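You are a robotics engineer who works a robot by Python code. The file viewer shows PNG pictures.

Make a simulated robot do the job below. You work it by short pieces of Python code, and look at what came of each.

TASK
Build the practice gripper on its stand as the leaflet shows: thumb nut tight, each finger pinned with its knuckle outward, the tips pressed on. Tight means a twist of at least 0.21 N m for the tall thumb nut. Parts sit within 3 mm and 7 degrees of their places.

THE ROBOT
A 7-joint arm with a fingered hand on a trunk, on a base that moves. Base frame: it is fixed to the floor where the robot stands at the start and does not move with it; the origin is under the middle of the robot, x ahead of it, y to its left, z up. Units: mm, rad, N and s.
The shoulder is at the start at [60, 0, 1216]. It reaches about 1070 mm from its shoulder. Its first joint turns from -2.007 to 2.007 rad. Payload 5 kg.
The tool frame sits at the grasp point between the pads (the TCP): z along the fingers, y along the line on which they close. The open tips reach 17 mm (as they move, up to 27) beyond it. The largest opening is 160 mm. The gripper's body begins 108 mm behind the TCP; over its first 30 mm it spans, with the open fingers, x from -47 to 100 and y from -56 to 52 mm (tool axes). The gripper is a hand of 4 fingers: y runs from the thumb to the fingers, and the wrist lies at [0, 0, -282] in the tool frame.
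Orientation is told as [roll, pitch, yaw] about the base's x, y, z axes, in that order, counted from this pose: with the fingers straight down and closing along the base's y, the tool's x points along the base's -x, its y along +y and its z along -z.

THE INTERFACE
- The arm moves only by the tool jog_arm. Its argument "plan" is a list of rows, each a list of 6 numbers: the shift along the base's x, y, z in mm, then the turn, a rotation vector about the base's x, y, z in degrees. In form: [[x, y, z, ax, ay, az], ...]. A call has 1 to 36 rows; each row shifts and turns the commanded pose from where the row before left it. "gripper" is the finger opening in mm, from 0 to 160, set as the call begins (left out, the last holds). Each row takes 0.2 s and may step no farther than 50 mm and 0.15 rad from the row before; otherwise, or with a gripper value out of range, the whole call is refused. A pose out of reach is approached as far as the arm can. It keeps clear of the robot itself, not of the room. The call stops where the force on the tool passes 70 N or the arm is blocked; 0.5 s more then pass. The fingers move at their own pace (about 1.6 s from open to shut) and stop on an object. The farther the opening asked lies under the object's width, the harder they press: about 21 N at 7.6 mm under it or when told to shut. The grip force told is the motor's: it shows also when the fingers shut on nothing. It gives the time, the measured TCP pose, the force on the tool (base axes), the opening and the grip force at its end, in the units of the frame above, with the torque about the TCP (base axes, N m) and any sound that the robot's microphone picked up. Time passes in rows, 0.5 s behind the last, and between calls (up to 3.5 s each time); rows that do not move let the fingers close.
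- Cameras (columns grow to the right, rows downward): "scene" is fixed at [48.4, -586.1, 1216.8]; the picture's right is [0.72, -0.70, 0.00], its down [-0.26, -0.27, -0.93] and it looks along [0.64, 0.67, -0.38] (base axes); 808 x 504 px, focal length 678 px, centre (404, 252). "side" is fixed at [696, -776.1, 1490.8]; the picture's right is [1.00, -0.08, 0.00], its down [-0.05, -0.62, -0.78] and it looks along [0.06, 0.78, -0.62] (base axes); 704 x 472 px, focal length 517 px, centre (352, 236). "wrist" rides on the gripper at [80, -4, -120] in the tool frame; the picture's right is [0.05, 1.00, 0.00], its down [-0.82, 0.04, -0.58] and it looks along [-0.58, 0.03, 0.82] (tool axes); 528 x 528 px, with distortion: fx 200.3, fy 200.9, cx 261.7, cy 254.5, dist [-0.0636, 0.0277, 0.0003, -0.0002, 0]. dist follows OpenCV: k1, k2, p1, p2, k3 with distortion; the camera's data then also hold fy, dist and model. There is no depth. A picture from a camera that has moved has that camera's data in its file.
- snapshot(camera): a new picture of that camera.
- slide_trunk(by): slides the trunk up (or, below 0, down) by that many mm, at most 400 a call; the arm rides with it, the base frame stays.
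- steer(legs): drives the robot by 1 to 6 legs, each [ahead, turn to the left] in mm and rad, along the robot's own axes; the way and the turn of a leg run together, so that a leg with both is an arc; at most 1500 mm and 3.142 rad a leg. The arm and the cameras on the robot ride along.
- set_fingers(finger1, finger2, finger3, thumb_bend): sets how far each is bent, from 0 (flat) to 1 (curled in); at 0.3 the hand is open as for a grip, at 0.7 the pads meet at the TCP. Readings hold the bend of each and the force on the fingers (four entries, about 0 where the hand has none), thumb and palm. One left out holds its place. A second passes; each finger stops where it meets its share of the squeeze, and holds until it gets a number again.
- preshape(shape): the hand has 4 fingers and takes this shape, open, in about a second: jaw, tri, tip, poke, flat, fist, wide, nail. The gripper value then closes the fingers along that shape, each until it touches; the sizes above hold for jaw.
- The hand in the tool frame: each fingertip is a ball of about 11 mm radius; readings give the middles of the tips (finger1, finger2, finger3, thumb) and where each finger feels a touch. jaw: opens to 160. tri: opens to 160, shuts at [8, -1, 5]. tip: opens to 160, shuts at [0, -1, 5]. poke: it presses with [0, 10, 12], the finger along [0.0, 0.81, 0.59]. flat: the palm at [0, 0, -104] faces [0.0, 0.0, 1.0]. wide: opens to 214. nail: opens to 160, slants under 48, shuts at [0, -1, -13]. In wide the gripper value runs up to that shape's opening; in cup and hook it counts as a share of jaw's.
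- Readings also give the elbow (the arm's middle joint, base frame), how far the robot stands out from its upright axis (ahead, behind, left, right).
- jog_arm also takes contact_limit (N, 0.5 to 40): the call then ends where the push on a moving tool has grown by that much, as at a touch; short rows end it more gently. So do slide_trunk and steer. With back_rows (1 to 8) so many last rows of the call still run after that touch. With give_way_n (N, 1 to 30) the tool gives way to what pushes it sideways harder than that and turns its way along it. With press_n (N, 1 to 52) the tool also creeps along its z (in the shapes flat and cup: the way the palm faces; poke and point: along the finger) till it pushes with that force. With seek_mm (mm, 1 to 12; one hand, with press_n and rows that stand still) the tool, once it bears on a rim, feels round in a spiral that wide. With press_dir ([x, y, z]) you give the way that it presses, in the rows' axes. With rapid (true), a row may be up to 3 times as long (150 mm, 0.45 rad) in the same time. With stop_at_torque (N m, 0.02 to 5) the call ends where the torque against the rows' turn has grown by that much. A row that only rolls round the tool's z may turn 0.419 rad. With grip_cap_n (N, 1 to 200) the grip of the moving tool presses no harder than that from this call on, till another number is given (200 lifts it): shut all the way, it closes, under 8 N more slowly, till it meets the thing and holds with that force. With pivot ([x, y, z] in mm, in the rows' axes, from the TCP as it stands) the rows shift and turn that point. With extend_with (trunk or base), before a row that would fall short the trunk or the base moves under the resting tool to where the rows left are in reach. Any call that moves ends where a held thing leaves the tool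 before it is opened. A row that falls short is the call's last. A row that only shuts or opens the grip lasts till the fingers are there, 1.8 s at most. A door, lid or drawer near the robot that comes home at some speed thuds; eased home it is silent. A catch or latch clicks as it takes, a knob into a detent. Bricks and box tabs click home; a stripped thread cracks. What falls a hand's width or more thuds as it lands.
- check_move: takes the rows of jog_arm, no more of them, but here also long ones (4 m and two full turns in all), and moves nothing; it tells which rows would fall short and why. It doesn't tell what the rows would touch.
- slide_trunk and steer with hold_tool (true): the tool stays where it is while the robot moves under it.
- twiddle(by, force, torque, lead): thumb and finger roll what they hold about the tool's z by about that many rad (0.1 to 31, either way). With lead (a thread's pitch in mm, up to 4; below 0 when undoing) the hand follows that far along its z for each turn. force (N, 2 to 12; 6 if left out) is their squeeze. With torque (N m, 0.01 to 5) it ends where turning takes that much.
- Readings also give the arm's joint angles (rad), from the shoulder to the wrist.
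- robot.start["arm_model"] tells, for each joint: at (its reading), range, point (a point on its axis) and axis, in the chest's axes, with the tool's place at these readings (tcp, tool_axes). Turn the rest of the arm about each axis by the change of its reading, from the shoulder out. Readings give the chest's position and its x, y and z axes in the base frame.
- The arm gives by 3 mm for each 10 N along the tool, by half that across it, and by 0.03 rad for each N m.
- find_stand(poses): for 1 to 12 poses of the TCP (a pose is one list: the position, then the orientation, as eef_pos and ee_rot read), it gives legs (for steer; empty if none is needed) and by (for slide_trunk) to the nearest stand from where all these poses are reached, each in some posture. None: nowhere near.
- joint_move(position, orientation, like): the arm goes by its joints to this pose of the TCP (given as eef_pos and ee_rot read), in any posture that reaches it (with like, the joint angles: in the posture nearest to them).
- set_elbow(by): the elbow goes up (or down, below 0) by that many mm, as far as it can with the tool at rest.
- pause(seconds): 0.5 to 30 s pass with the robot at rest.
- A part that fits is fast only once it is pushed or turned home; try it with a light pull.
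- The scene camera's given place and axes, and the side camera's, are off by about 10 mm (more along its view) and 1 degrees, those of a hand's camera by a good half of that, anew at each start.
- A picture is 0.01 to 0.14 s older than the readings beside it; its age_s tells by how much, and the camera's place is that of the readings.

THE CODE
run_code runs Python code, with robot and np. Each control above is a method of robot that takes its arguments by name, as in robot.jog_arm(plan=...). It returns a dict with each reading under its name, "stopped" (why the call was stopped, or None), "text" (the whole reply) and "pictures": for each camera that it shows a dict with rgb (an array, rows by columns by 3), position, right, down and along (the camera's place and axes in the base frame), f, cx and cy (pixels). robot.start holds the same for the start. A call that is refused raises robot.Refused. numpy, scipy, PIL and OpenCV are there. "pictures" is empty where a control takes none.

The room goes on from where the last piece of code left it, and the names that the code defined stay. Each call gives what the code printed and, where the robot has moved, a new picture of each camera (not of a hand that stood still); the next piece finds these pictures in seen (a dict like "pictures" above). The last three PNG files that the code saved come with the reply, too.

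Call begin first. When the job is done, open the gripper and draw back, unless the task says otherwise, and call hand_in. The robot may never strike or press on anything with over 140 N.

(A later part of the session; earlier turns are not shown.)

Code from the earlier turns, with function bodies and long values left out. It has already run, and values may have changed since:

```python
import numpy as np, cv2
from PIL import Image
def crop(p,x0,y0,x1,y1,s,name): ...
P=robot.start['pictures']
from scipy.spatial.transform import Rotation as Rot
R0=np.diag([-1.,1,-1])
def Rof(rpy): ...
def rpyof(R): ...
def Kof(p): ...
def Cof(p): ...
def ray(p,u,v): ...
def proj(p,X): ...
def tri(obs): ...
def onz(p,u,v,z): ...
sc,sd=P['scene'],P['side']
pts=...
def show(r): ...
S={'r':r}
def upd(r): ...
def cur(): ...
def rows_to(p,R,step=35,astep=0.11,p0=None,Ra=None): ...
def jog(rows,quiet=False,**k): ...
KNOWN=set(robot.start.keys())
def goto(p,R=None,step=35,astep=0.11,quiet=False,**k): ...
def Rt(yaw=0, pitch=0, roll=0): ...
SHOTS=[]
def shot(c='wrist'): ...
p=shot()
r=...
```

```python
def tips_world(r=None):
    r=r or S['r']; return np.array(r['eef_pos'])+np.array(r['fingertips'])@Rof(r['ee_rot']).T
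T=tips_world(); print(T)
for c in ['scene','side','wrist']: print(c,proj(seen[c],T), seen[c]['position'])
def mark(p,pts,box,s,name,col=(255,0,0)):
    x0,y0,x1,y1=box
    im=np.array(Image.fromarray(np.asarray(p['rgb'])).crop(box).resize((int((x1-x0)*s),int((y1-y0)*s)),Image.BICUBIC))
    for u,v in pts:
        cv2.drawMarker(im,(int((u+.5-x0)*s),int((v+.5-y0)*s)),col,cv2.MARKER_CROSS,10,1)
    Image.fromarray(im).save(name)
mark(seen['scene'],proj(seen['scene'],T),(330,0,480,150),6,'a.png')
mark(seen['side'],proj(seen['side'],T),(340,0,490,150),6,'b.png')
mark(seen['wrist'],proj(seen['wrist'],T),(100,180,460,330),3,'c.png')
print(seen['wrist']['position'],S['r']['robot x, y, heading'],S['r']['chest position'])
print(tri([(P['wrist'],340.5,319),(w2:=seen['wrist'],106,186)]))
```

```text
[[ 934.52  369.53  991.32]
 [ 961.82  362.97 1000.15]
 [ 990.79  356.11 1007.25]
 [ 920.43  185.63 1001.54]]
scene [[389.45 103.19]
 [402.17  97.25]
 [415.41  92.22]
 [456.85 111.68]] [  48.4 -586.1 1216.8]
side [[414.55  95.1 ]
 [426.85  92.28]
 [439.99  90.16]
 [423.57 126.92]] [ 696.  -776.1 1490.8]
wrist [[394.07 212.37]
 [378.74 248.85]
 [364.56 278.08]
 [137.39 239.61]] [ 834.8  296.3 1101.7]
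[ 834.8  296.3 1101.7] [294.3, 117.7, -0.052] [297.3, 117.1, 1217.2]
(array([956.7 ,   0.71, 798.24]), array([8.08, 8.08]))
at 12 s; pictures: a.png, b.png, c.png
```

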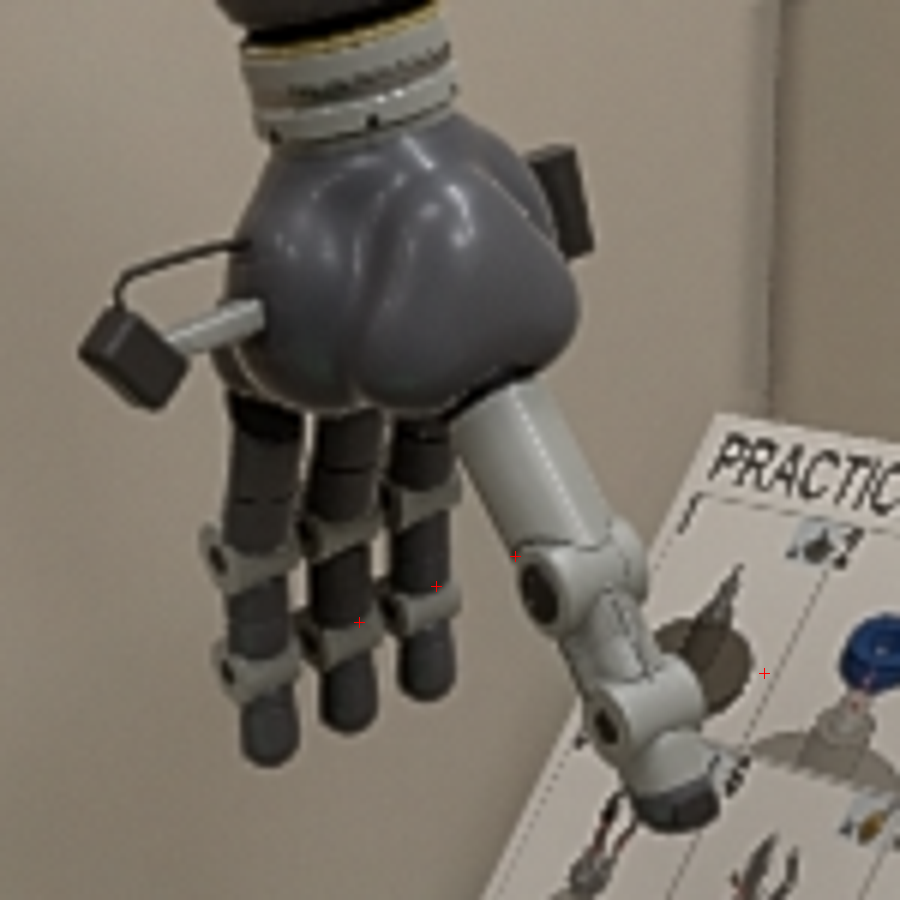

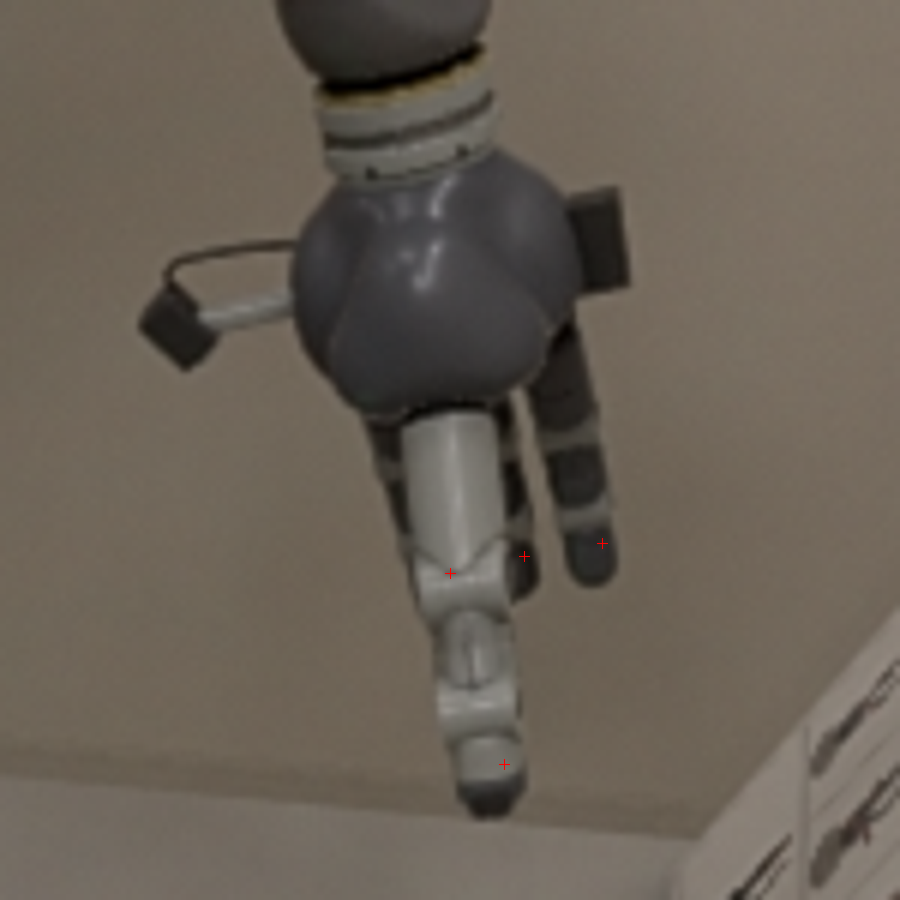

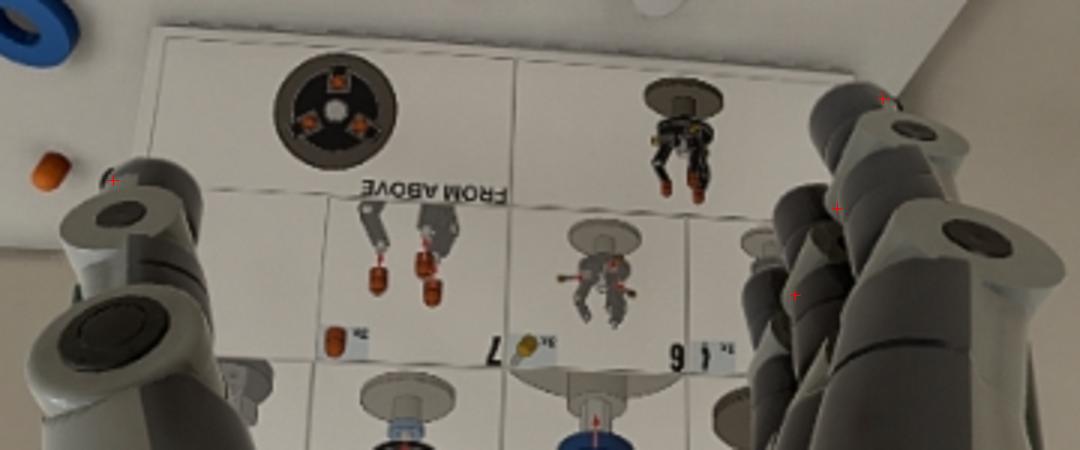

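```python
CAL=[]
def calshot():
    r=upd(robot.pause(seconds=0.6))
    d={'r':{k:v for k,v in r.items() if k not in('pictures','text')}}
    for c in ['wrist','scene','side']: d[c]=shot(c)
    CAL.append(d); return d
calshot()
poses=[([900,200,980],(-13,0,0)),([800,100,980],(-13,0,0)),([720,50,1000],(30,0,0)),([760,0,980],(70,10,0)),([850,50,960],(100,0,0)),([820,300,980],(20,0,15)),([800,330,980],(-50,5,0)),([780,260,990],(-100,10,0)),([850,120,980],(-60,-10,0)),([700,-100,980],(-40,10,0)),([680,-220,960],(10,0,0))]
for pos,o in poses:
    r=goto(pos,Rt(*o),quiet=True); d=calshot(); show(S['r']); print(S['r']['joint angles'])
    if r['stopped']: break
def sheet(ims,cols,name,s=1):
    ims=[np.asarray(i) for i in ims]
    while len(ims)%cols: ims.append(ims[0]*0)
    im=np.vstack([np.hstack(ims[i:i+cols]) for i in range(0,len(ims),cols)])
    if s!=1: im=cv2.resize(im,None,fx=s,fy=s,interpolation=cv2.INTER_CUBIC)
    Image.fromarray(im).save(name)
sheet([d['wrist']['rgb'] for d in CAL[:6]],3,'a.png')
sheet([d['wrist']['rgb'] for d in CAL[6:]],3,'b.png')
```

```text
>> ["joints allow a turn about the tool's z of: [5.934, -2.094]"]
stopped=None | clock=14.0 | eef_pos=[897.9, 199.0, 981.4] | ee_rot=[0.001, -0.002, -0.226] | force=[0.0, 0.0, 0.3] | moment=[0.01, -0.05, 0.0] | width=160.1 | finger_force=0.0
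[0.454, 0.791, 0.895, 1.791, -1.058, 1.101, -0.922]
   >> ["joints allow a turn about the tool's z of: [6.283, -2.094]"]
stopped=None | clock=15.9 | eef_pos=[801.1, 99.3, 982.0] | ee_rot=[0.0, -0.003, -0.225] | force=[0.2, -0.6, 0.0] | moment=[-0.01, -0.02, -0.03] | width=160.1 | finger_force=0.0
[0.813, 0.611, 0.988, 2.136, -0.988, 0.916, -0.986]
   >> ["joints allow a turn about the tool's z of: [5.411, -1.222]"]
stopped=None | clock=18.3 | eef_pos=[720.6, 51.0, 1000.4] | ee_rot=[-0.005, 0.0, 0.522] | force=[-0.4, 0.4, 0.8] | moment=[-0.01, -0.03, -0.01] | width=160.1 | finger_force=0.2
[1.241, 0.541, 1.271, 2.351, -1.019, 0.908, -1.789]
   >> ["joints allow a turn about the tool's z of: [6.283, -0.349]"]
stopped=None | clock=20.7 | eef_pos=[757.9, -0.7, 979.7] | ee_rot=[0.005, -0.175, 1.215] | force=[-0.3, -0.1, -0.2] | moment=[0.0, -0.01, 0.04] | width=160.1 | finger_force=0.0
[1.389, 0.836, 1.278, 2.211, -1.147, 0.981, -2.663]
   >> ["joints allow a turn about the tool's z of: [6.283, 0.0]"]
stopped=None | clock=22.9 | eef_pos=[851.2, 50.1, 957.3] | ee_rot=[-0.001, 0.004, 1.752] | force=[-0.6, -0.7, 0.1] | moment=[-0.01, 0.01, -0.02] | width=160.1 | finger_force=0.0
[0.925, 0.895, 1.112, 1.965, -1.321, 1.147, -2.986]
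   >> ["joints allow a turn about the tool's z of: [6.283, -1.745]"]
stopped=None | clock=26.5 | eef_pos=[817.9, 299.7, 982.2] | ee_rot=[0.259, -0.002, 0.349] | force=[0.2, -0.5, -0.1] | moment=[-0.02, 0.01, -0.03] | width=160.1 | finger_force=0.0
[0.578, 0.888, 1.143, 1.957, -0.99, 1.009, -1.353]
   >> ["joints allow a turn about the tool's z of: [5.061, -3.142]"]
stopped=None | clock=29.9 | eef_pos=[801.3, 329.5, 979.1] | ee_rot=[0.005, -0.089, -0.876] | force=[-0.7, 0.2, -0.9] | moment=[0.02, -0.03, 0.02] | width=160.1 | finger_force=0.1
[0.072, 0.606, 0.761, 1.995, -0.963, 0.934, 0.134]
   >> ["joints allow a turn about the tool's z of: [4.363, -4.014]"]
stopped=None | clock=32.5 | eef_pos=[781.5, 262.2, 990.5] | ee_rot=[0.003, -0.175, -1.746] | force=[0.7, 1.2, -0.6] | moment=[-0.01, 0.0, 0.0] | width=160.1 | finger_force=0.0
[0.035, 0.504, 0.604, 2.037, -0.831, 1.018, 0.777]
   >> ["joints allow a turn about the tool's z of: [5.76, -2.793]"]
stopped=None | clock=35.1 | eef_pos=[849.0, 118.5, 980.3] | ee_rot=[-0.003, 0.176, -1.046] | force=[-0.2, -0.3, 0.3] | moment=[-0.02, 0.01, -0.01] | width=160.1 | finger_force=0.0
[0.67, 0.705, 0.833, 1.894, -0.737, 1.031, -0.48]
   >> ["joints allow a turn about the tool's z of: [6.283, -2.269]"]
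stopped=None | clock=37.7 | eef_pos=[699.7, -100.8, 980.9] | ee_rot=[0.001, -0.175, -0.698] | force=[0.2, 0.5, 0.2] | moment=[0.01, -0.02, 0.01] | width=160.1 | finger_force=0.0
[1.262, 0.346, 0.831, 2.393, -0.845, 0.499, -0.89]
   >> ["joints allow a turn about the tool's z of: [6.283, -0.873]"]
stopped=None | clock=40.5 | eef_pos=[682.4, -217.9, 958.5] | ee_rot=[0.004, 0.002, 0.177] | force=[0.1, 0.5, -0.5] | moment=[0.01, -0.01, 0.0] | width=160.1 | finger_force=0.0
[1.494, 0.686, 0.908, 2.066, -1.026, 0.913, -2.135]
at 41 s; pictures: scene, wrist, side, a.png, b.png
```

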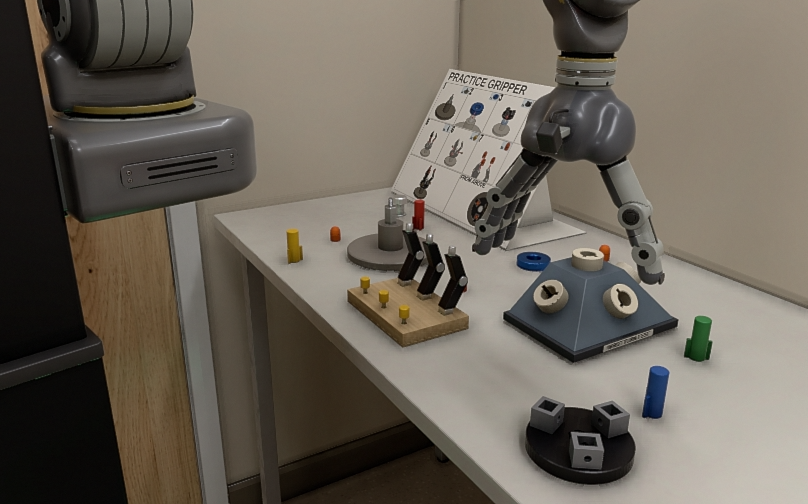

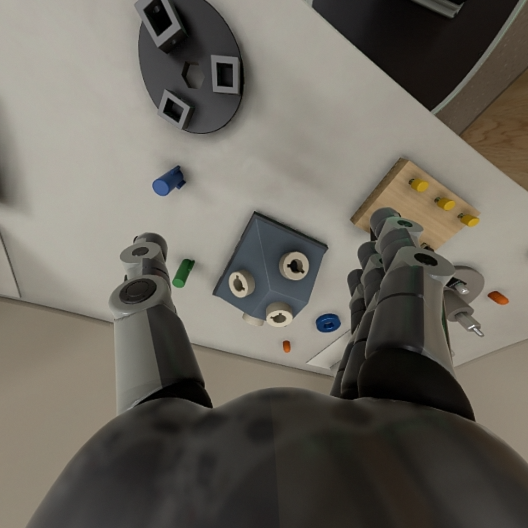

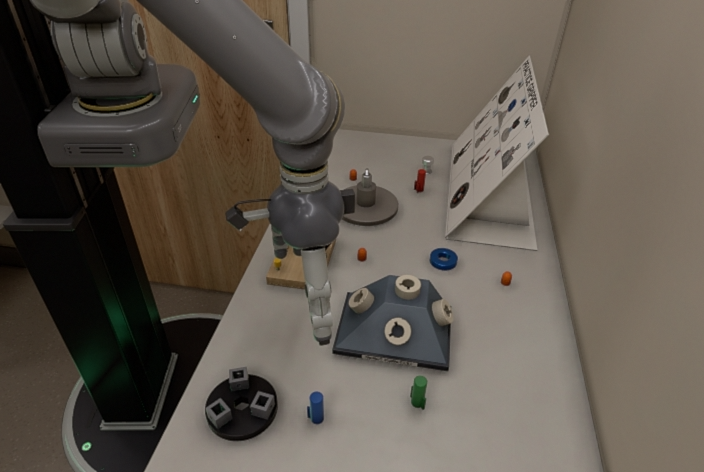

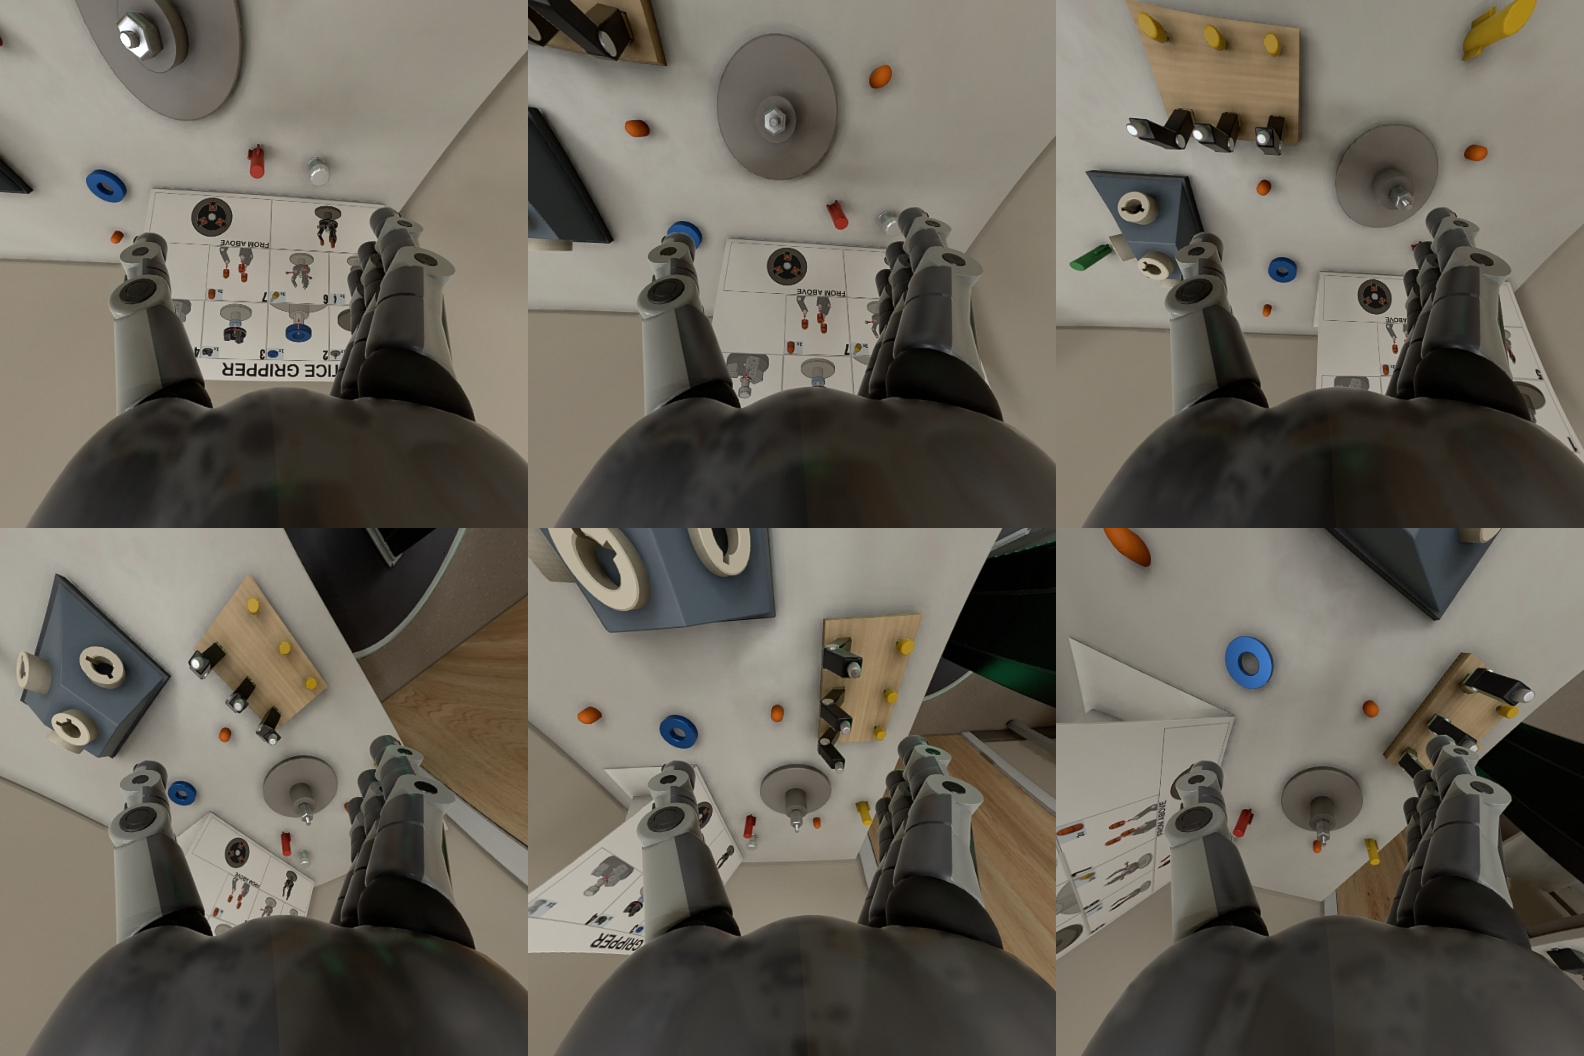

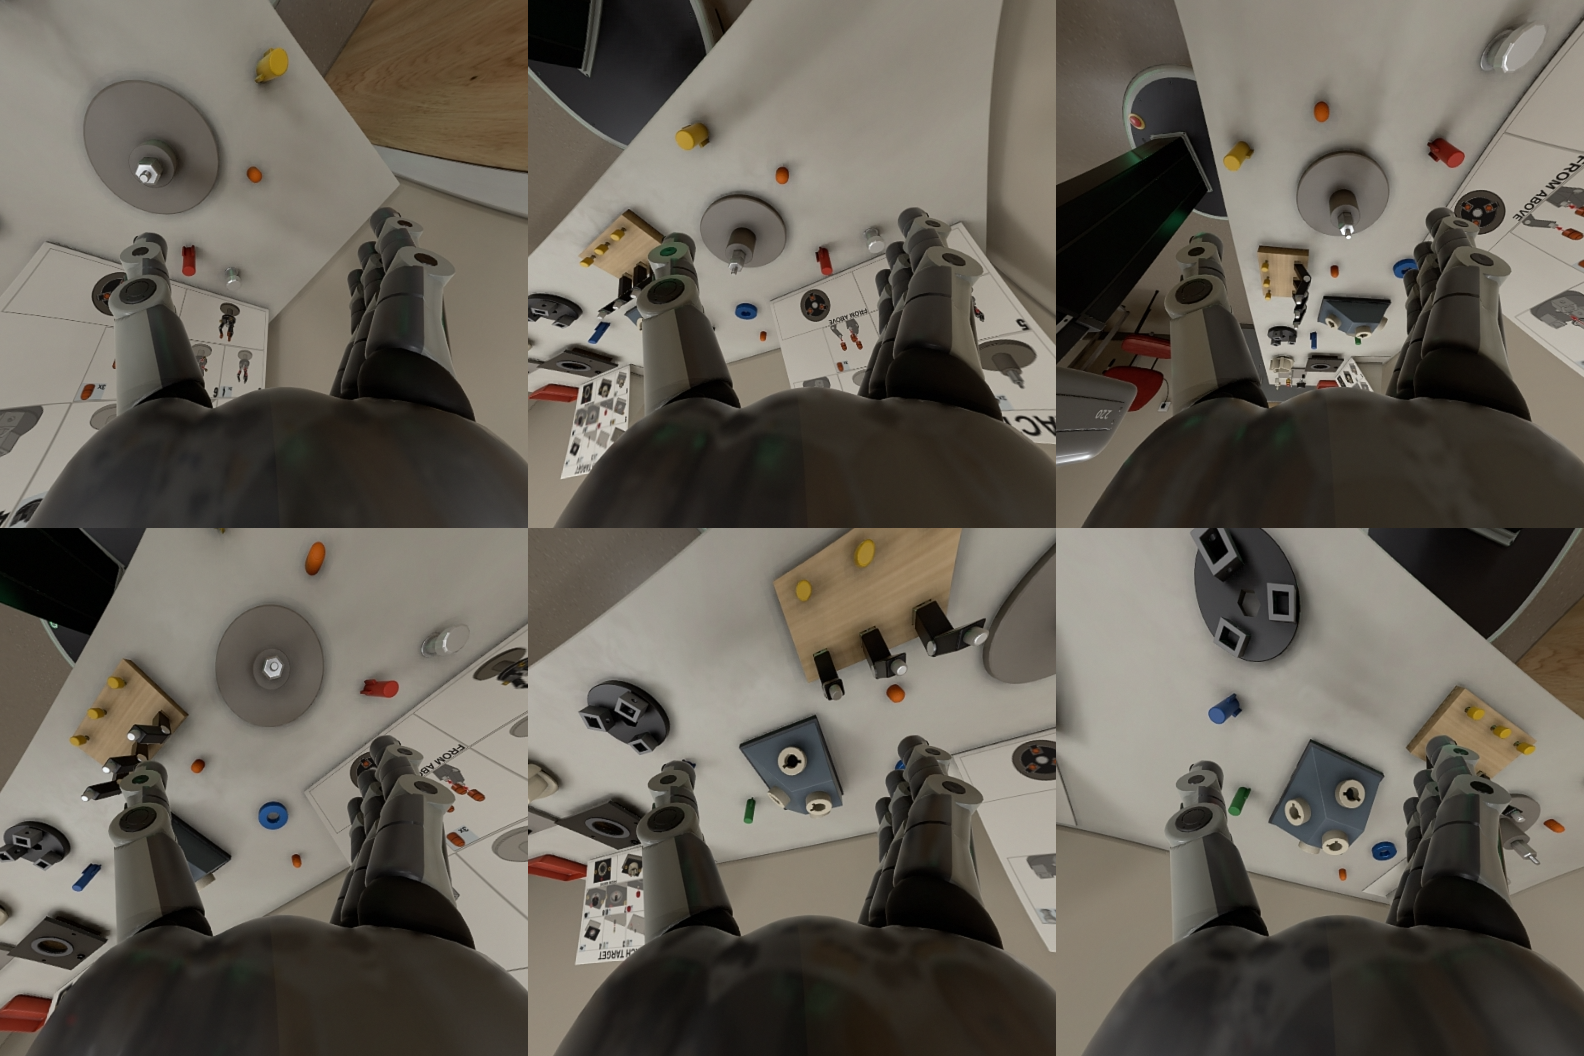

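```python
from scipy.optimize import least_squares
from scipy import ndimage as ndi
seeds={0:dict(ring=(106,186),C=(117,237)),1:dict(A=(352,76),B=(109,128)),
2:dict(A=(420,153),B=(208,187),ring=(226,270),C=(211,310),p1=(216,44),p2=(158,37),p3=(95,27)),
3:dict(B=(225,206),ring=(182,265),p3=(253,77),p2=(285,120),p1=(311,156)),
4:dict(C=(62,187),ring=(150,203),B=(249,186),A=(289,295),p3=(378,119),p2=(363,168),p1=(353,206)),
5:dict(ring=(193,134),B=(315,181)),6:dict(A=(254,175)),7:dict(A=(254,175),ring=(218,311),C=(235,336)),
8:dict(A=(266,111),B=(279,271)),9:dict(A=(315,30),B=(198,238),ring=(273,287),C=(296,333),p1=(115,155),p2=(95,186),p3=(77,213)),
10:dict(B=(368,166),p3=(275,62),p2=(337,25)),11:dict(ring=(328,323),C=(287,346),A=(499,298),p3=(419,185),p2=(445,204),p1=(469,220))}
def blob(p,uv,kind,rad=30,U=4):
    im=np.asarray(p['rgb']).astype(np.float32);H,W=im.shape[:2]
    x0,y0=max(0,int(uv[0])-rad),max(0,int(uv[1])-rad);x1,y1=min(W,int(uv[0])+rad),min(H,int(uv[1])+rad)
    c=cv2.resize(im[y0:y1,x0:x1],None,fx=U,fy=U,interpolation=cv2.INTER_CUBIC).clip(1,255)
    Rr,G,B=c[...,0],c[...,1],c[...,2]
    if kind=='o': m=((Rr-B)/(Rr+B)>0.42)&((Rr-G)/(Rr+G)>0.17)
    elif kind=='y': m=((G-B)/(G+B)>0.42)&(Rr>50)
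    else: m=((B-Rr)/(Rr+B)>0.2)
    m=ndi.binary_fill_holes(m); L,n=ndi.label(m)
    best=None
    for i in range(1,n+1):
        ys,xs=np.nonzero(L==i)
        if len(xs)<60: continue
        u=(xs+.5)/U-.5+x0; v=(ys+.5)/U-.5+y0
        dd=np.hypot(u.mean()-uv[0],v.mean()-uv[1])
        if best is None or dd<best[0]: best=(dd,u,v)
    if best is None: return None
    _,u,v=best
    # centroid weighted by solid angle
    K=Kof(p);n=cv2.undistortPoints(np.c_[u,v].reshape(-1,1,2),K,np.array(p.get('dist',np.zeros(5)),float))[:,0]
    d=np.c_[n,np.ones(len(n))];nr=np.linalg.norm(d,axis=1);dm=((d/nr[:,None])*(nr**-3)[:,None]).sum(0)
    q,_=cv2.projectPoints(dm.reshape(1,1,3),np.zeros(3),np.zeros(3),K,np.array(p.get('dist',np.zeros(5)),float))
    return q.ravel()
kind=lambda n:'b' if n=='ring' else 'y' if n[0]=='p' else 'o'
OBS=[]
for i,s in seeds.items():
    for n,uv in s.items():
        q=blob(CAL[i]['wrist'],uv,kind(n))
        if q is not None and np.hypot(*(q-uv))<4: OBS.append((i,n,q))
        else: print('miss',i,n,q)
# nominal mount in the tool frame
ms=[];Cs=[]
for d in CAL:
    p=d['wrist'];ms.append(p['R'].T@(p['position']-p['tcp']));Cs.append(p['R'].T@Cof(p))
print(np.array(ms)); m0=np.mean(ms,0);C0=Rot.from_matrix(Cs).mean().as_matrix();print(C0)
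names=['A','B','C','ring','p1','p2','p3']
def camw(p,x):
    q=dict(p);C=p['R']@C0@Rot.from_rotvec(x[3:6]).as_matrix()
    q['position']=p['tcp']+p['R']@(m0+x[:3]);q['right'],q['down'],q['along']=C.T
    if len(x)>6: q['f']=p['f']*(1+x[6]);q['fy']=p['fy']*(1+x[6])
    return q
X0=np.array([tri([(CAL[i]['wrist'],*q) for i,n,q in OBS if n==k])[0] for k in names])
def res(x,nw=6):
    X=x[nw:].reshape(-1,3);cs=[camw(d['wrist'],x[:nw]) for d in CAL]
    return np.concatenate([proj(cs[i],X[names.index(n)])[0]-q for i,n,q in OBS])
for nw in (7,6):
    so=least_squares(res,np.r_[np.zeros(nw),X0.ravel()],loss='soft_l1',f_scale=.5,x_scale='jac',args=(nw,))
    print(so.x[:3],np.degrees(so.x[3:6]),so.x[6:nw]*100,np.std(so.fun));print(so.x[nw:].reshape(-1,3))
for o,e in zip(OBS,so.fun.reshape(-1,2)): print(o[0],o[1],e,end='; ')
```

```text
miss 2 p3 [100.26  29.93]
miss 3 p3 [254.07  81.73]
[[  79.32   -3.79 -120.31]
 [  80.51   -2.13 -121.36]
 [  80.5    -4.35 -121.84]
 [  79.87   -2.88 -120.59]
 [  79.91   -7.29 -121.91]
 [  80.61   -5.17 -122.57]
 [  79.15   -4.38 -121.64]
 [  80.54   -3.19 -121.66]
 [  77.16   -3.64 -121.81]
 [  80.21   -4.13 -121.12]
 [  79.39   -5.17 -120.77]
 [  79.75   -3.88 -121.36]]
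[[ 0.05 -0.82 -0.58]
 [ 1.    0.04  0.03]
 [-0.   -0.58  0.82]]
[13.42 -3.17 -7.73] [-0.61  0.12  0.67] [0.26] 0.36854456195766905
[[ 791.41  324.57  809.68]
 [ 785.89   18.18  810.08]
 [1057.61  -69.7   809.7 ]
 [ 949.81   -0.29  805.12]
 [ 647.02   81.62  834.5 ]
 [ 633.34   28.27  835.17]
 [ 619.6   -24.97  834.7 ]]
[12.8  -3.12 -7.46] [-0.56  0.12  0.67] [] 0.3712382376678215
[[ 791.39  324.55  809.84]
 [ 785.86   18.17  810.29]
 [1057.47  -69.78  810.03]
 [ 949.74   -0.33  805.4 ]
 [ 647.1    81.56  834.74]
 [ 633.46   28.18  835.42]
 [ 619.66  -25.03  834.99]]
0 ring [-0.15  0.11]; 0 C [-0.15  0.04]; 1 A [-0.09  0.56]; 1 B [0.25 1.16]; 2 A [ 0.14 -0.8 ]; 2 B [-0.32 -0.29]; 2 ring [-0.05 -0.25]; 2 C [ 0.02 -0.24]; 2 p1 [-0.61 -0.15]; 2 p2 [-0.03 -0.09]; 3 B [ 0.72 -0.2 ]; 3 ring [ 0.71 -0.31]; 3 p2 [ 0.45 -0.14]; 3 p1 [ 0.39 -0.2 ]; 4 C [ 0.23 -0.08]; 4 ring [-0.08 -0.08]; 4 B [-0.35 -0.19]; 4 A [ 0.42 -0.16]; 4 p3 [-0.79 -0.52]; 4 p2 [-0.29 -0.18]; 4 p1 [-0.15  0.08]; 5 ring [0.08 0.03]; 5 B [0.27 0.41]; 6 A [-0.15  0.16]; 7 A [0.76 0.14]; 7 ring [0.58 0.46]; 7 C [0.6  0.37]; 8 A [-0.95  0.9 ]; 8 B [-0.01  0.55]; 9 A [ 0.25 -0.37]; 9 B [0.04 0.23]; 9 ring [0.13 0.1 ]; 9 C [0.07 0.3 ]; 9 p1 [ 0.49 -0.24]; 9 p2 [-0.06 -0.15]; 9 p3 [-0.42  0.05]; 10 B [ 0.03 -0.19]; 10 p3 [ 0.08 -0.49]; 10 p2 [-0.05  0.05]; 11 ring [-0.08  0.11]; 11 C [-0.13 -0.05]; 11 A [-0.45 -0.13]; 11 p3 [-0.05  0.45]; 11 p2 [-0.07  0.56]; 11 p1 [-0.15  0.63];
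at 41 s; pictures: none, as the robot has not moved
```

```python
def camw2(p,x):
    q=dict(p);C=Cof(p)
    q['position']=p['position']+C@C0.T@x[:3];q['right'],q['down'],q['along']=(C@Rot.from_rotvec(x[3:6]).as_matrix()).T
    return q
def res2(x):
    X=x[6:].reshape(-1,3);cs=[camw2(d['wrist'],x[:6]) for d in CAL]
    return np.concatenate([proj(cs[i],X[names.index(n)])[0]-q for i,n,q in OBS])
so2=least_squares(res2,so.x,loss='soft_l1',f_scale=.5,x_scale='jac')
print(so2.x[:3],np.degrees(so2.x[3:6]),np.std(so2.fun));print(so2.x[6:].reshape(-1,3))
for d in CAL:
    p=d['wrist'];print(p['position']-(p['tcp']+p['R']@np.array([80,-4,-120.])),np.degrees(Rot.from_matrix(Cof(p)@(p['R']@C0).T).as_rotvec()),d['r']['chest position'],d['r']['robot x, y, heading'])
for i in range(4):
    q=robot.snapshot(camera='wrist')['pictures']['wrist'];print(q['position'],q['along'],q['right'],q['age_s'])
print(robot.snapshot(camera='wrist')['text'])
```

```text
[13.5  -1.89 -7.62] [-0.76 -0.04  0.62] 0.4923169633749244
[[ 792.11  324.36  810.55]
 [ 786.44   18.13  809.36]
 [1059.02  -70.87  810.88]
 [ 950.86   -0.46  805.88]
 [ 646.74   82.23  834.02]
 [ 633.34   28.12  835.29]
 [ 619.84  -25.11  834.18]]
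[0.61 0.07 0.47] [-0.04 -0.1  -0.05] [297.3, 117.1, 1217.2] [294.3, 117.7, -0.052]
[-0.08  1.94  1.36] [-0.12 -0.16  0.06] [297.3, 117.0, 1217.2] [294.3, 117.7, -0.054]
[-0.57 -0.23  1.84] [-0.02  0.06 -0.  ] [297.2, 117.0, 1216.8] [294.3, 117.7, -0.054]
[-0.45  1.04  0.58] [ 0.05 -0.   -0.06] [297.2, 117.0, 1216.8] [294.3, 117.7, -0.054]
[ 3.01 -1.37  1.88] [-0.09  0.11  0.09] [296.6, 116.0, 1215.5] [294.3, 117.7, -0.054]
[ 1.25 -0.38  2.58] [ 0.1  -0.08  0.09] [296.6, 116.1, 1215.5] [294.3, 117.7, -0.052]
[ 1.06 -0.45  1.49] [-0.02 -0.02 -0.01] [296.6, 116.3, 1215.9] [294.3, 117.7, -0.052]
[0.18 1.04 1.61] [-0.09 -0.06  0.11] [296.2, 118.0, 1216.5] [294.3, 117.7, -0.052]
[-0.08 -2.5   2.27] [ 0.2   0.02 -0.01] [296.2, 118.0, 1217.0] [294.3, 117.7, -0.052]
[-0.11 -0.06  1.14] [-0.02 -0.16 -0.06] [297.7, 116.8, 1214.4] [294.3, 117.7, -0.054]
[-0.39 -1.2   0.87] [ 0.15  0.1  -0.1 ] [296.8, 117.0, 1216.8] [294.3, 117.7, -0.054]
[0.22 0.15 1.36] [ 0.02  0.08 -0.07] [296.9, 117.0, 1216.8] [294.3, 117.7, -0.052]
[ 604.9 -236.2 1080. ] [ 0.56  0.13 -0.82] [-0.22  0.97  0.01] 0.092
[ 604.9 -236.2 1080. ] [ 0.56  0.13 -0.82] [-0.22  0.97  0.01] 0.092
[ 604.9 -236.2 1080. ] [ 0.56  0.13 -0.82] [-0.22  0.97  0.01] 0.092
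[ 604.9 -236.2 1080. ] [ 0.56  0.13 -0.82] [-0.22  0.97  0.01] 0.092
taken
at 41 s; pictures: none, as the robot has not moved
```

```python
XW=so.x[:6].copy(); PT=dict(zip(names,so.x[6:].reshape(-1,3)))
def W(p): return camw(p,XW)
CW=[W(d['wrist']) for d in CAL]
extra={'stud':[(0,129,40),(2,349,202),(3,307,291),(4,269,298),(5,268,311),(6,145,178),(7,205,271),(8,293,235),(9,274,138)],
 'leafc':[(0,153,189),(1,199,239),(2,264,272),(3,212,285),(4,167,237),(5,178,190),(6,47,241),(7,242,299),(9,305,262)],
 'tabc':[(6,400,183)]}
for k in ['stud','leafc']:
    X,e=tri([(CW[i],u,v) for i,u,v in extra[k]]);PT[k]=X;print(k,X,e)
zt=800
PT['tabc']=onz(CW[6],400,183,zt);print(PT['tabc'],onz(CW[0],385,205,zt))
fx={'scene':dict(A=(335,234),C=(604,253),ring=(534,261),p1=(365,283),p2=(384,296),p3=(404,312),stud=(390.5,199),leafc=(507,250),tabc=(215,213)),
'side':dict(A=(353,175),B=(362,255),C=(507,279),ring=(444,259),p1=(293,229),p2=(285.5,245),p3=(277.5,263),stud=(367,170),leafc=(445.5,238),tabc=(318,127))}
def camf(p,x):
    q=dict(p);q['position']=np.array(p['position'])+x[:3];q['right'],q['down'],q['along']=(Cof(p)@Rot.from_rotvec(x[3:6]).as_matrix()).T;return q
XF={};FOBS={}
for c in fx:
    p=P[c];ob=[]
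    for n,uv in fx[c].items():
        if c=='scene' and n=='C': continue
        q=blob(p,uv,kind(n),rad=22) if n in names else np.array(uv,float)
        ob.append((n,q))
    FOBS[c]=ob
    f=lambda x:np.r_[np.concatenate([(proj(camf(p,x),PT[n])[0]-q)*(1 if n in names else .5) for n,q in ob]),x[:3]/40]
    s=least_squares(f,np.zeros(6),x_scale='jac');XF[c]=s.x;print(c,s.x[:3],np.degrees(s.x[3:]),s.fun)
def F(p,c): return camf(p,XF[c])
SC,SD=F(P['scene'],'scene'),F(P['side'],'side')
for k,(a,b) in pts.items(): print(k,*tri([(SC,*a),(SD,*b)]))
T=tips_world(CAL[0]['r'])
mark(CAL[0]['scene'],proj(SC,T),(330,0,480,150),5,'a.png')
mark(CAL[0]['side'],proj(SD,T),(340,0,490,150),5,'b.png')
mark(CAL[0]['wrist'],proj(CW[0],T),(100,180,460,330),3,'c.png')
```

```text
stud [811.02 197.15 893.47] [0.36 1.07 1.05 1.9  2.17 2.91 2.4  3.09 2.06]
leafc [970.63  73.26 802.49] [1.48 2.81 2.58 3.7  2.76 1.31 1.3  4.77 1.78]
[710.5  612.21 800.  ] [1083.23  481.62  800.  ]
scene [ 7.41 -2.68 15.75] [0.74 0.9  0.07] [ 0.28 -0.28  0.49  0.14 -0.09 -0.33 -0.04 -0.27 -0.08  0.23  0.28  1.79 -0.86 -0.85 -0.53  0.07  0.19 -0.07  0.39]
side [ 4.96  1.74 -2.51] [ 0.16  0.13 -0.58] [ 0.07 -0.   -0.03  0.09  0.14 -0.05  0.01  0.11  0.11 -0.29 -0.03 -0.2  -0.06  0.13 -0.22  1.15 -0.12 -0.56 -0.08 -0.2   0.12  0.04 -0.06]
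stud [812.01 199.39 900.63] [0.08 0.08]
yellowkey [677.96 295.77 850.47] [0.2 0.2]
tipA [791.65 324.58 822.97] [0.33 0.33]
nut [983.62 351.01 831.99] [0.71 0.71]
f1 [719.55  64.22 910.17] [0.31 0.31]
f2 [705.43  10.49 911.02] [0.08 0.08]
f3 [691.41 -44.16 911.9 ] [0.23 0.23]
p1 [648.5   82.1  840.78] [0.38 0.38]
p2 [634.67  27.76 842.73] [0.25 0.25]
p3 [620.88 -24.95 842.2 ] [0.36 0.36]
ring [950.98   0.34 813.38] [1.09 1.09]
tipC [1056.69  -69.19  822.98] [0.12 0.12]
rackcorner [598.36 -45.6  799.79] [0.15 0.15]
rackc2 [699.31 -69.83 799.87] [0.99 0.99]
blue [ 688.86 -338.12  854.01] [0.11 0.11]
green [ 840.43 -322.54  853.27] [0.18 0.18]
leafcorner [970.82  70.04 800.9 ] [0.91 0.91]
leaftop [1115.54   32.56 1061.83] [1.57 1.57]
palmsock [ 605.81 -305.79  796.02] [5.07 5.07]
at 41 s; pictures: a.png, b.png, c.png
```

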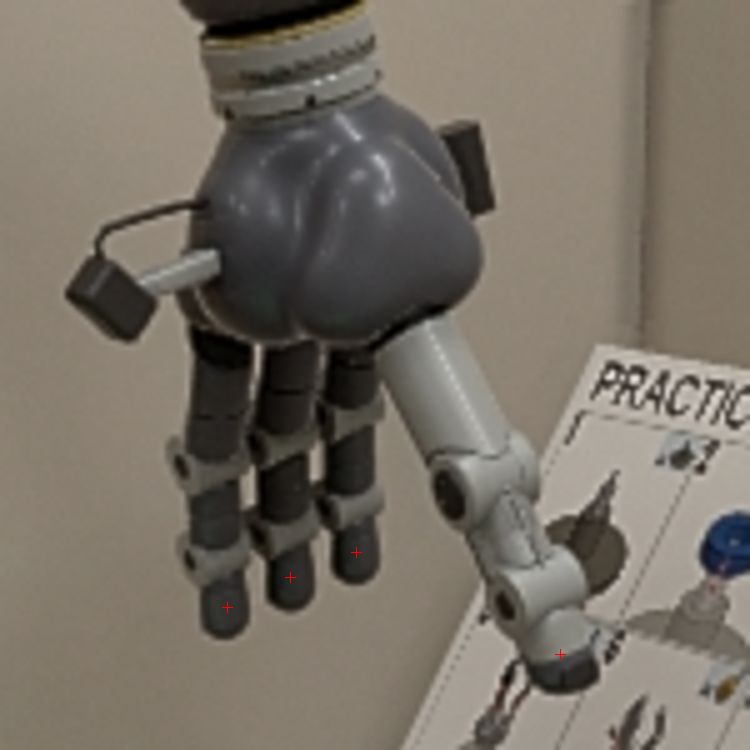

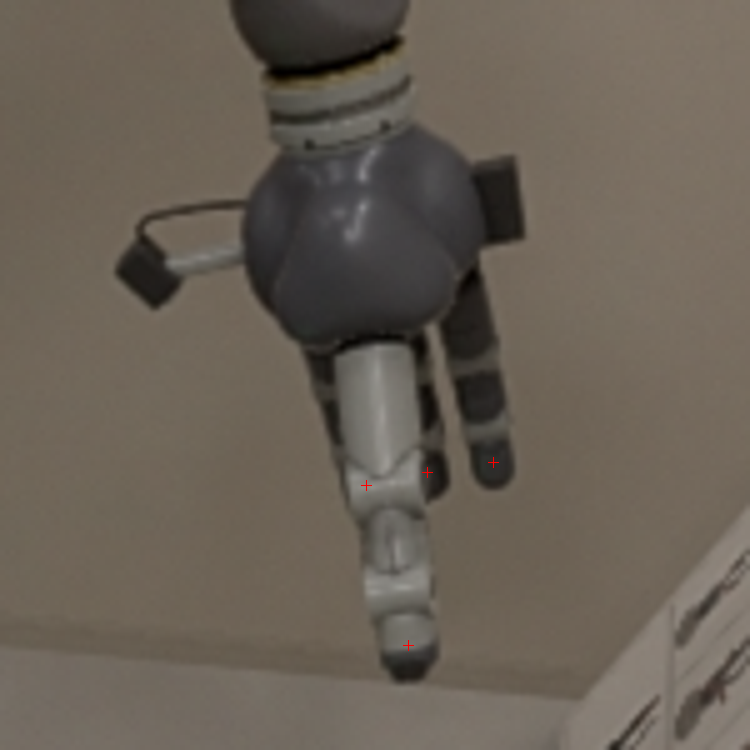

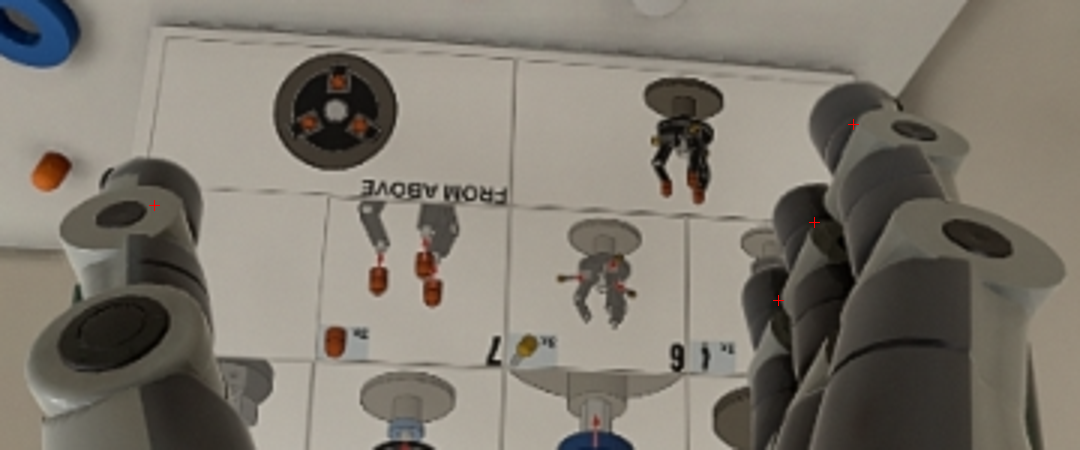

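```python
KNOWN.add("joints allow a turn about the tool's z of")
L0=np.array([971,71,801.]);La=np.array([.265,.964,0]);Lb=np.array([.482,-.1325,.866]);Ln=np.cross(Lb,La);print(Ln)
def rect(p,O,ea,eb,ar,br,res):
    a=np.arange(ar[0],ar[1],res*np.sign(ar[1]-ar[0]));b=np.arange(br[0],br[1],res*np.sign(br[1]-br[0]))
    A,B=np.meshgrid(a,b);X=np.array(O)+A[...,None]*np.array(ea)+B[...,None]*np.array(eb)
    c=(X-p['position'])@Cof(p);x=c[...,0]/c[...,2];y=c[...,1]/c[...,2]
    k=np.array(p.get('dist',np.zeros(5)));r2=x*x+y*y;g=1+k[0]*r2+k[1]*r2*r2
    xd=x*g+2*k[2]*x*y+k[3]*(r2+2*x*x);yd=y*g+k[2]*(r2+2*y*y)+2*k[3]*x*y
    u=xd*p['f']+p['cx'];v=yd*p.get('fy',p['f'])+p['cy'];u[c[...,2]<=0]=-9
    return cv2.remap(np.asarray(p['rgb']),u.astype(np.float32),v.astype(np.float32),cv2.INTER_CUBIC)
goto([800,0,1030],Rt(-15,20),quiet=True)
LS=[]
for a,b in [(110,270),(300,270),(300,170),(120,170)]:
    r=goto(L0+a*La+b*Lb+55*Ln,Rt(-15.4,42),quiet=True)
    if r['stopped']:break
    d=calshot();LS.append(W(d['wrist']));show(S['r'])
Image.fromarray(np.hstack([rect(LS[1],L0,La,Lb,(430,200),(305,95),.28),rect(LS[0],L0,La,Lb,(220,-5),(305,95),.28)])).save('a.png')
Image.fromarray(np.hstack([rect(LS[2],L0,La,Lb,(430,200),(200,-5),.28),rect(LS[3],L0,La,Lb,(220,-5),(200,-5),.28)])).save('b.png')
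```

```text
[-0.83  0.23  0.5 ]
stopped=None | clock=45.6 | eef_pos=[1086.3, 154.0, 1060.0] | ee_rot=[-0.004, -0.735, -0.261] | force=[0.1, 0.4, -0.1] | moment=[-0.02, -0.01, -0.01] | width=160.1 | finger_force=0.0
stopped=None | clock=47.9 | eef_pos=[1132.4, 339.4, 1065.2] | ee_rot=[0.001, -0.732, -0.269] | force=[0.0, -0.1, 0.2] | moment=[0.0, 0.0, -0.02] | width=160.1 | finger_force=0.2
stopped=None | clock=49.6 | eef_pos=[1086.6, 349.4, 975.0] | ee_rot=[0.002, -0.733, -0.269] | force=[-0.5, -0.3, -0.1] | moment=[0.0, 0.0, 0.0] | width=160.1 | finger_force=0.0
stopped=None | clock=51.8 | eef_pos=[1038.9, 174.7, 974.9] | ee_rot=[0.001, -0.734, -0.268] | force=[-0.7, -0.4, 0.5] | moment=[0.01, 0.02, 0.03] | width=160.1 | finger_force=0.2
at 52 s; pictures: scene, wrist, side, a.png, b.png
```

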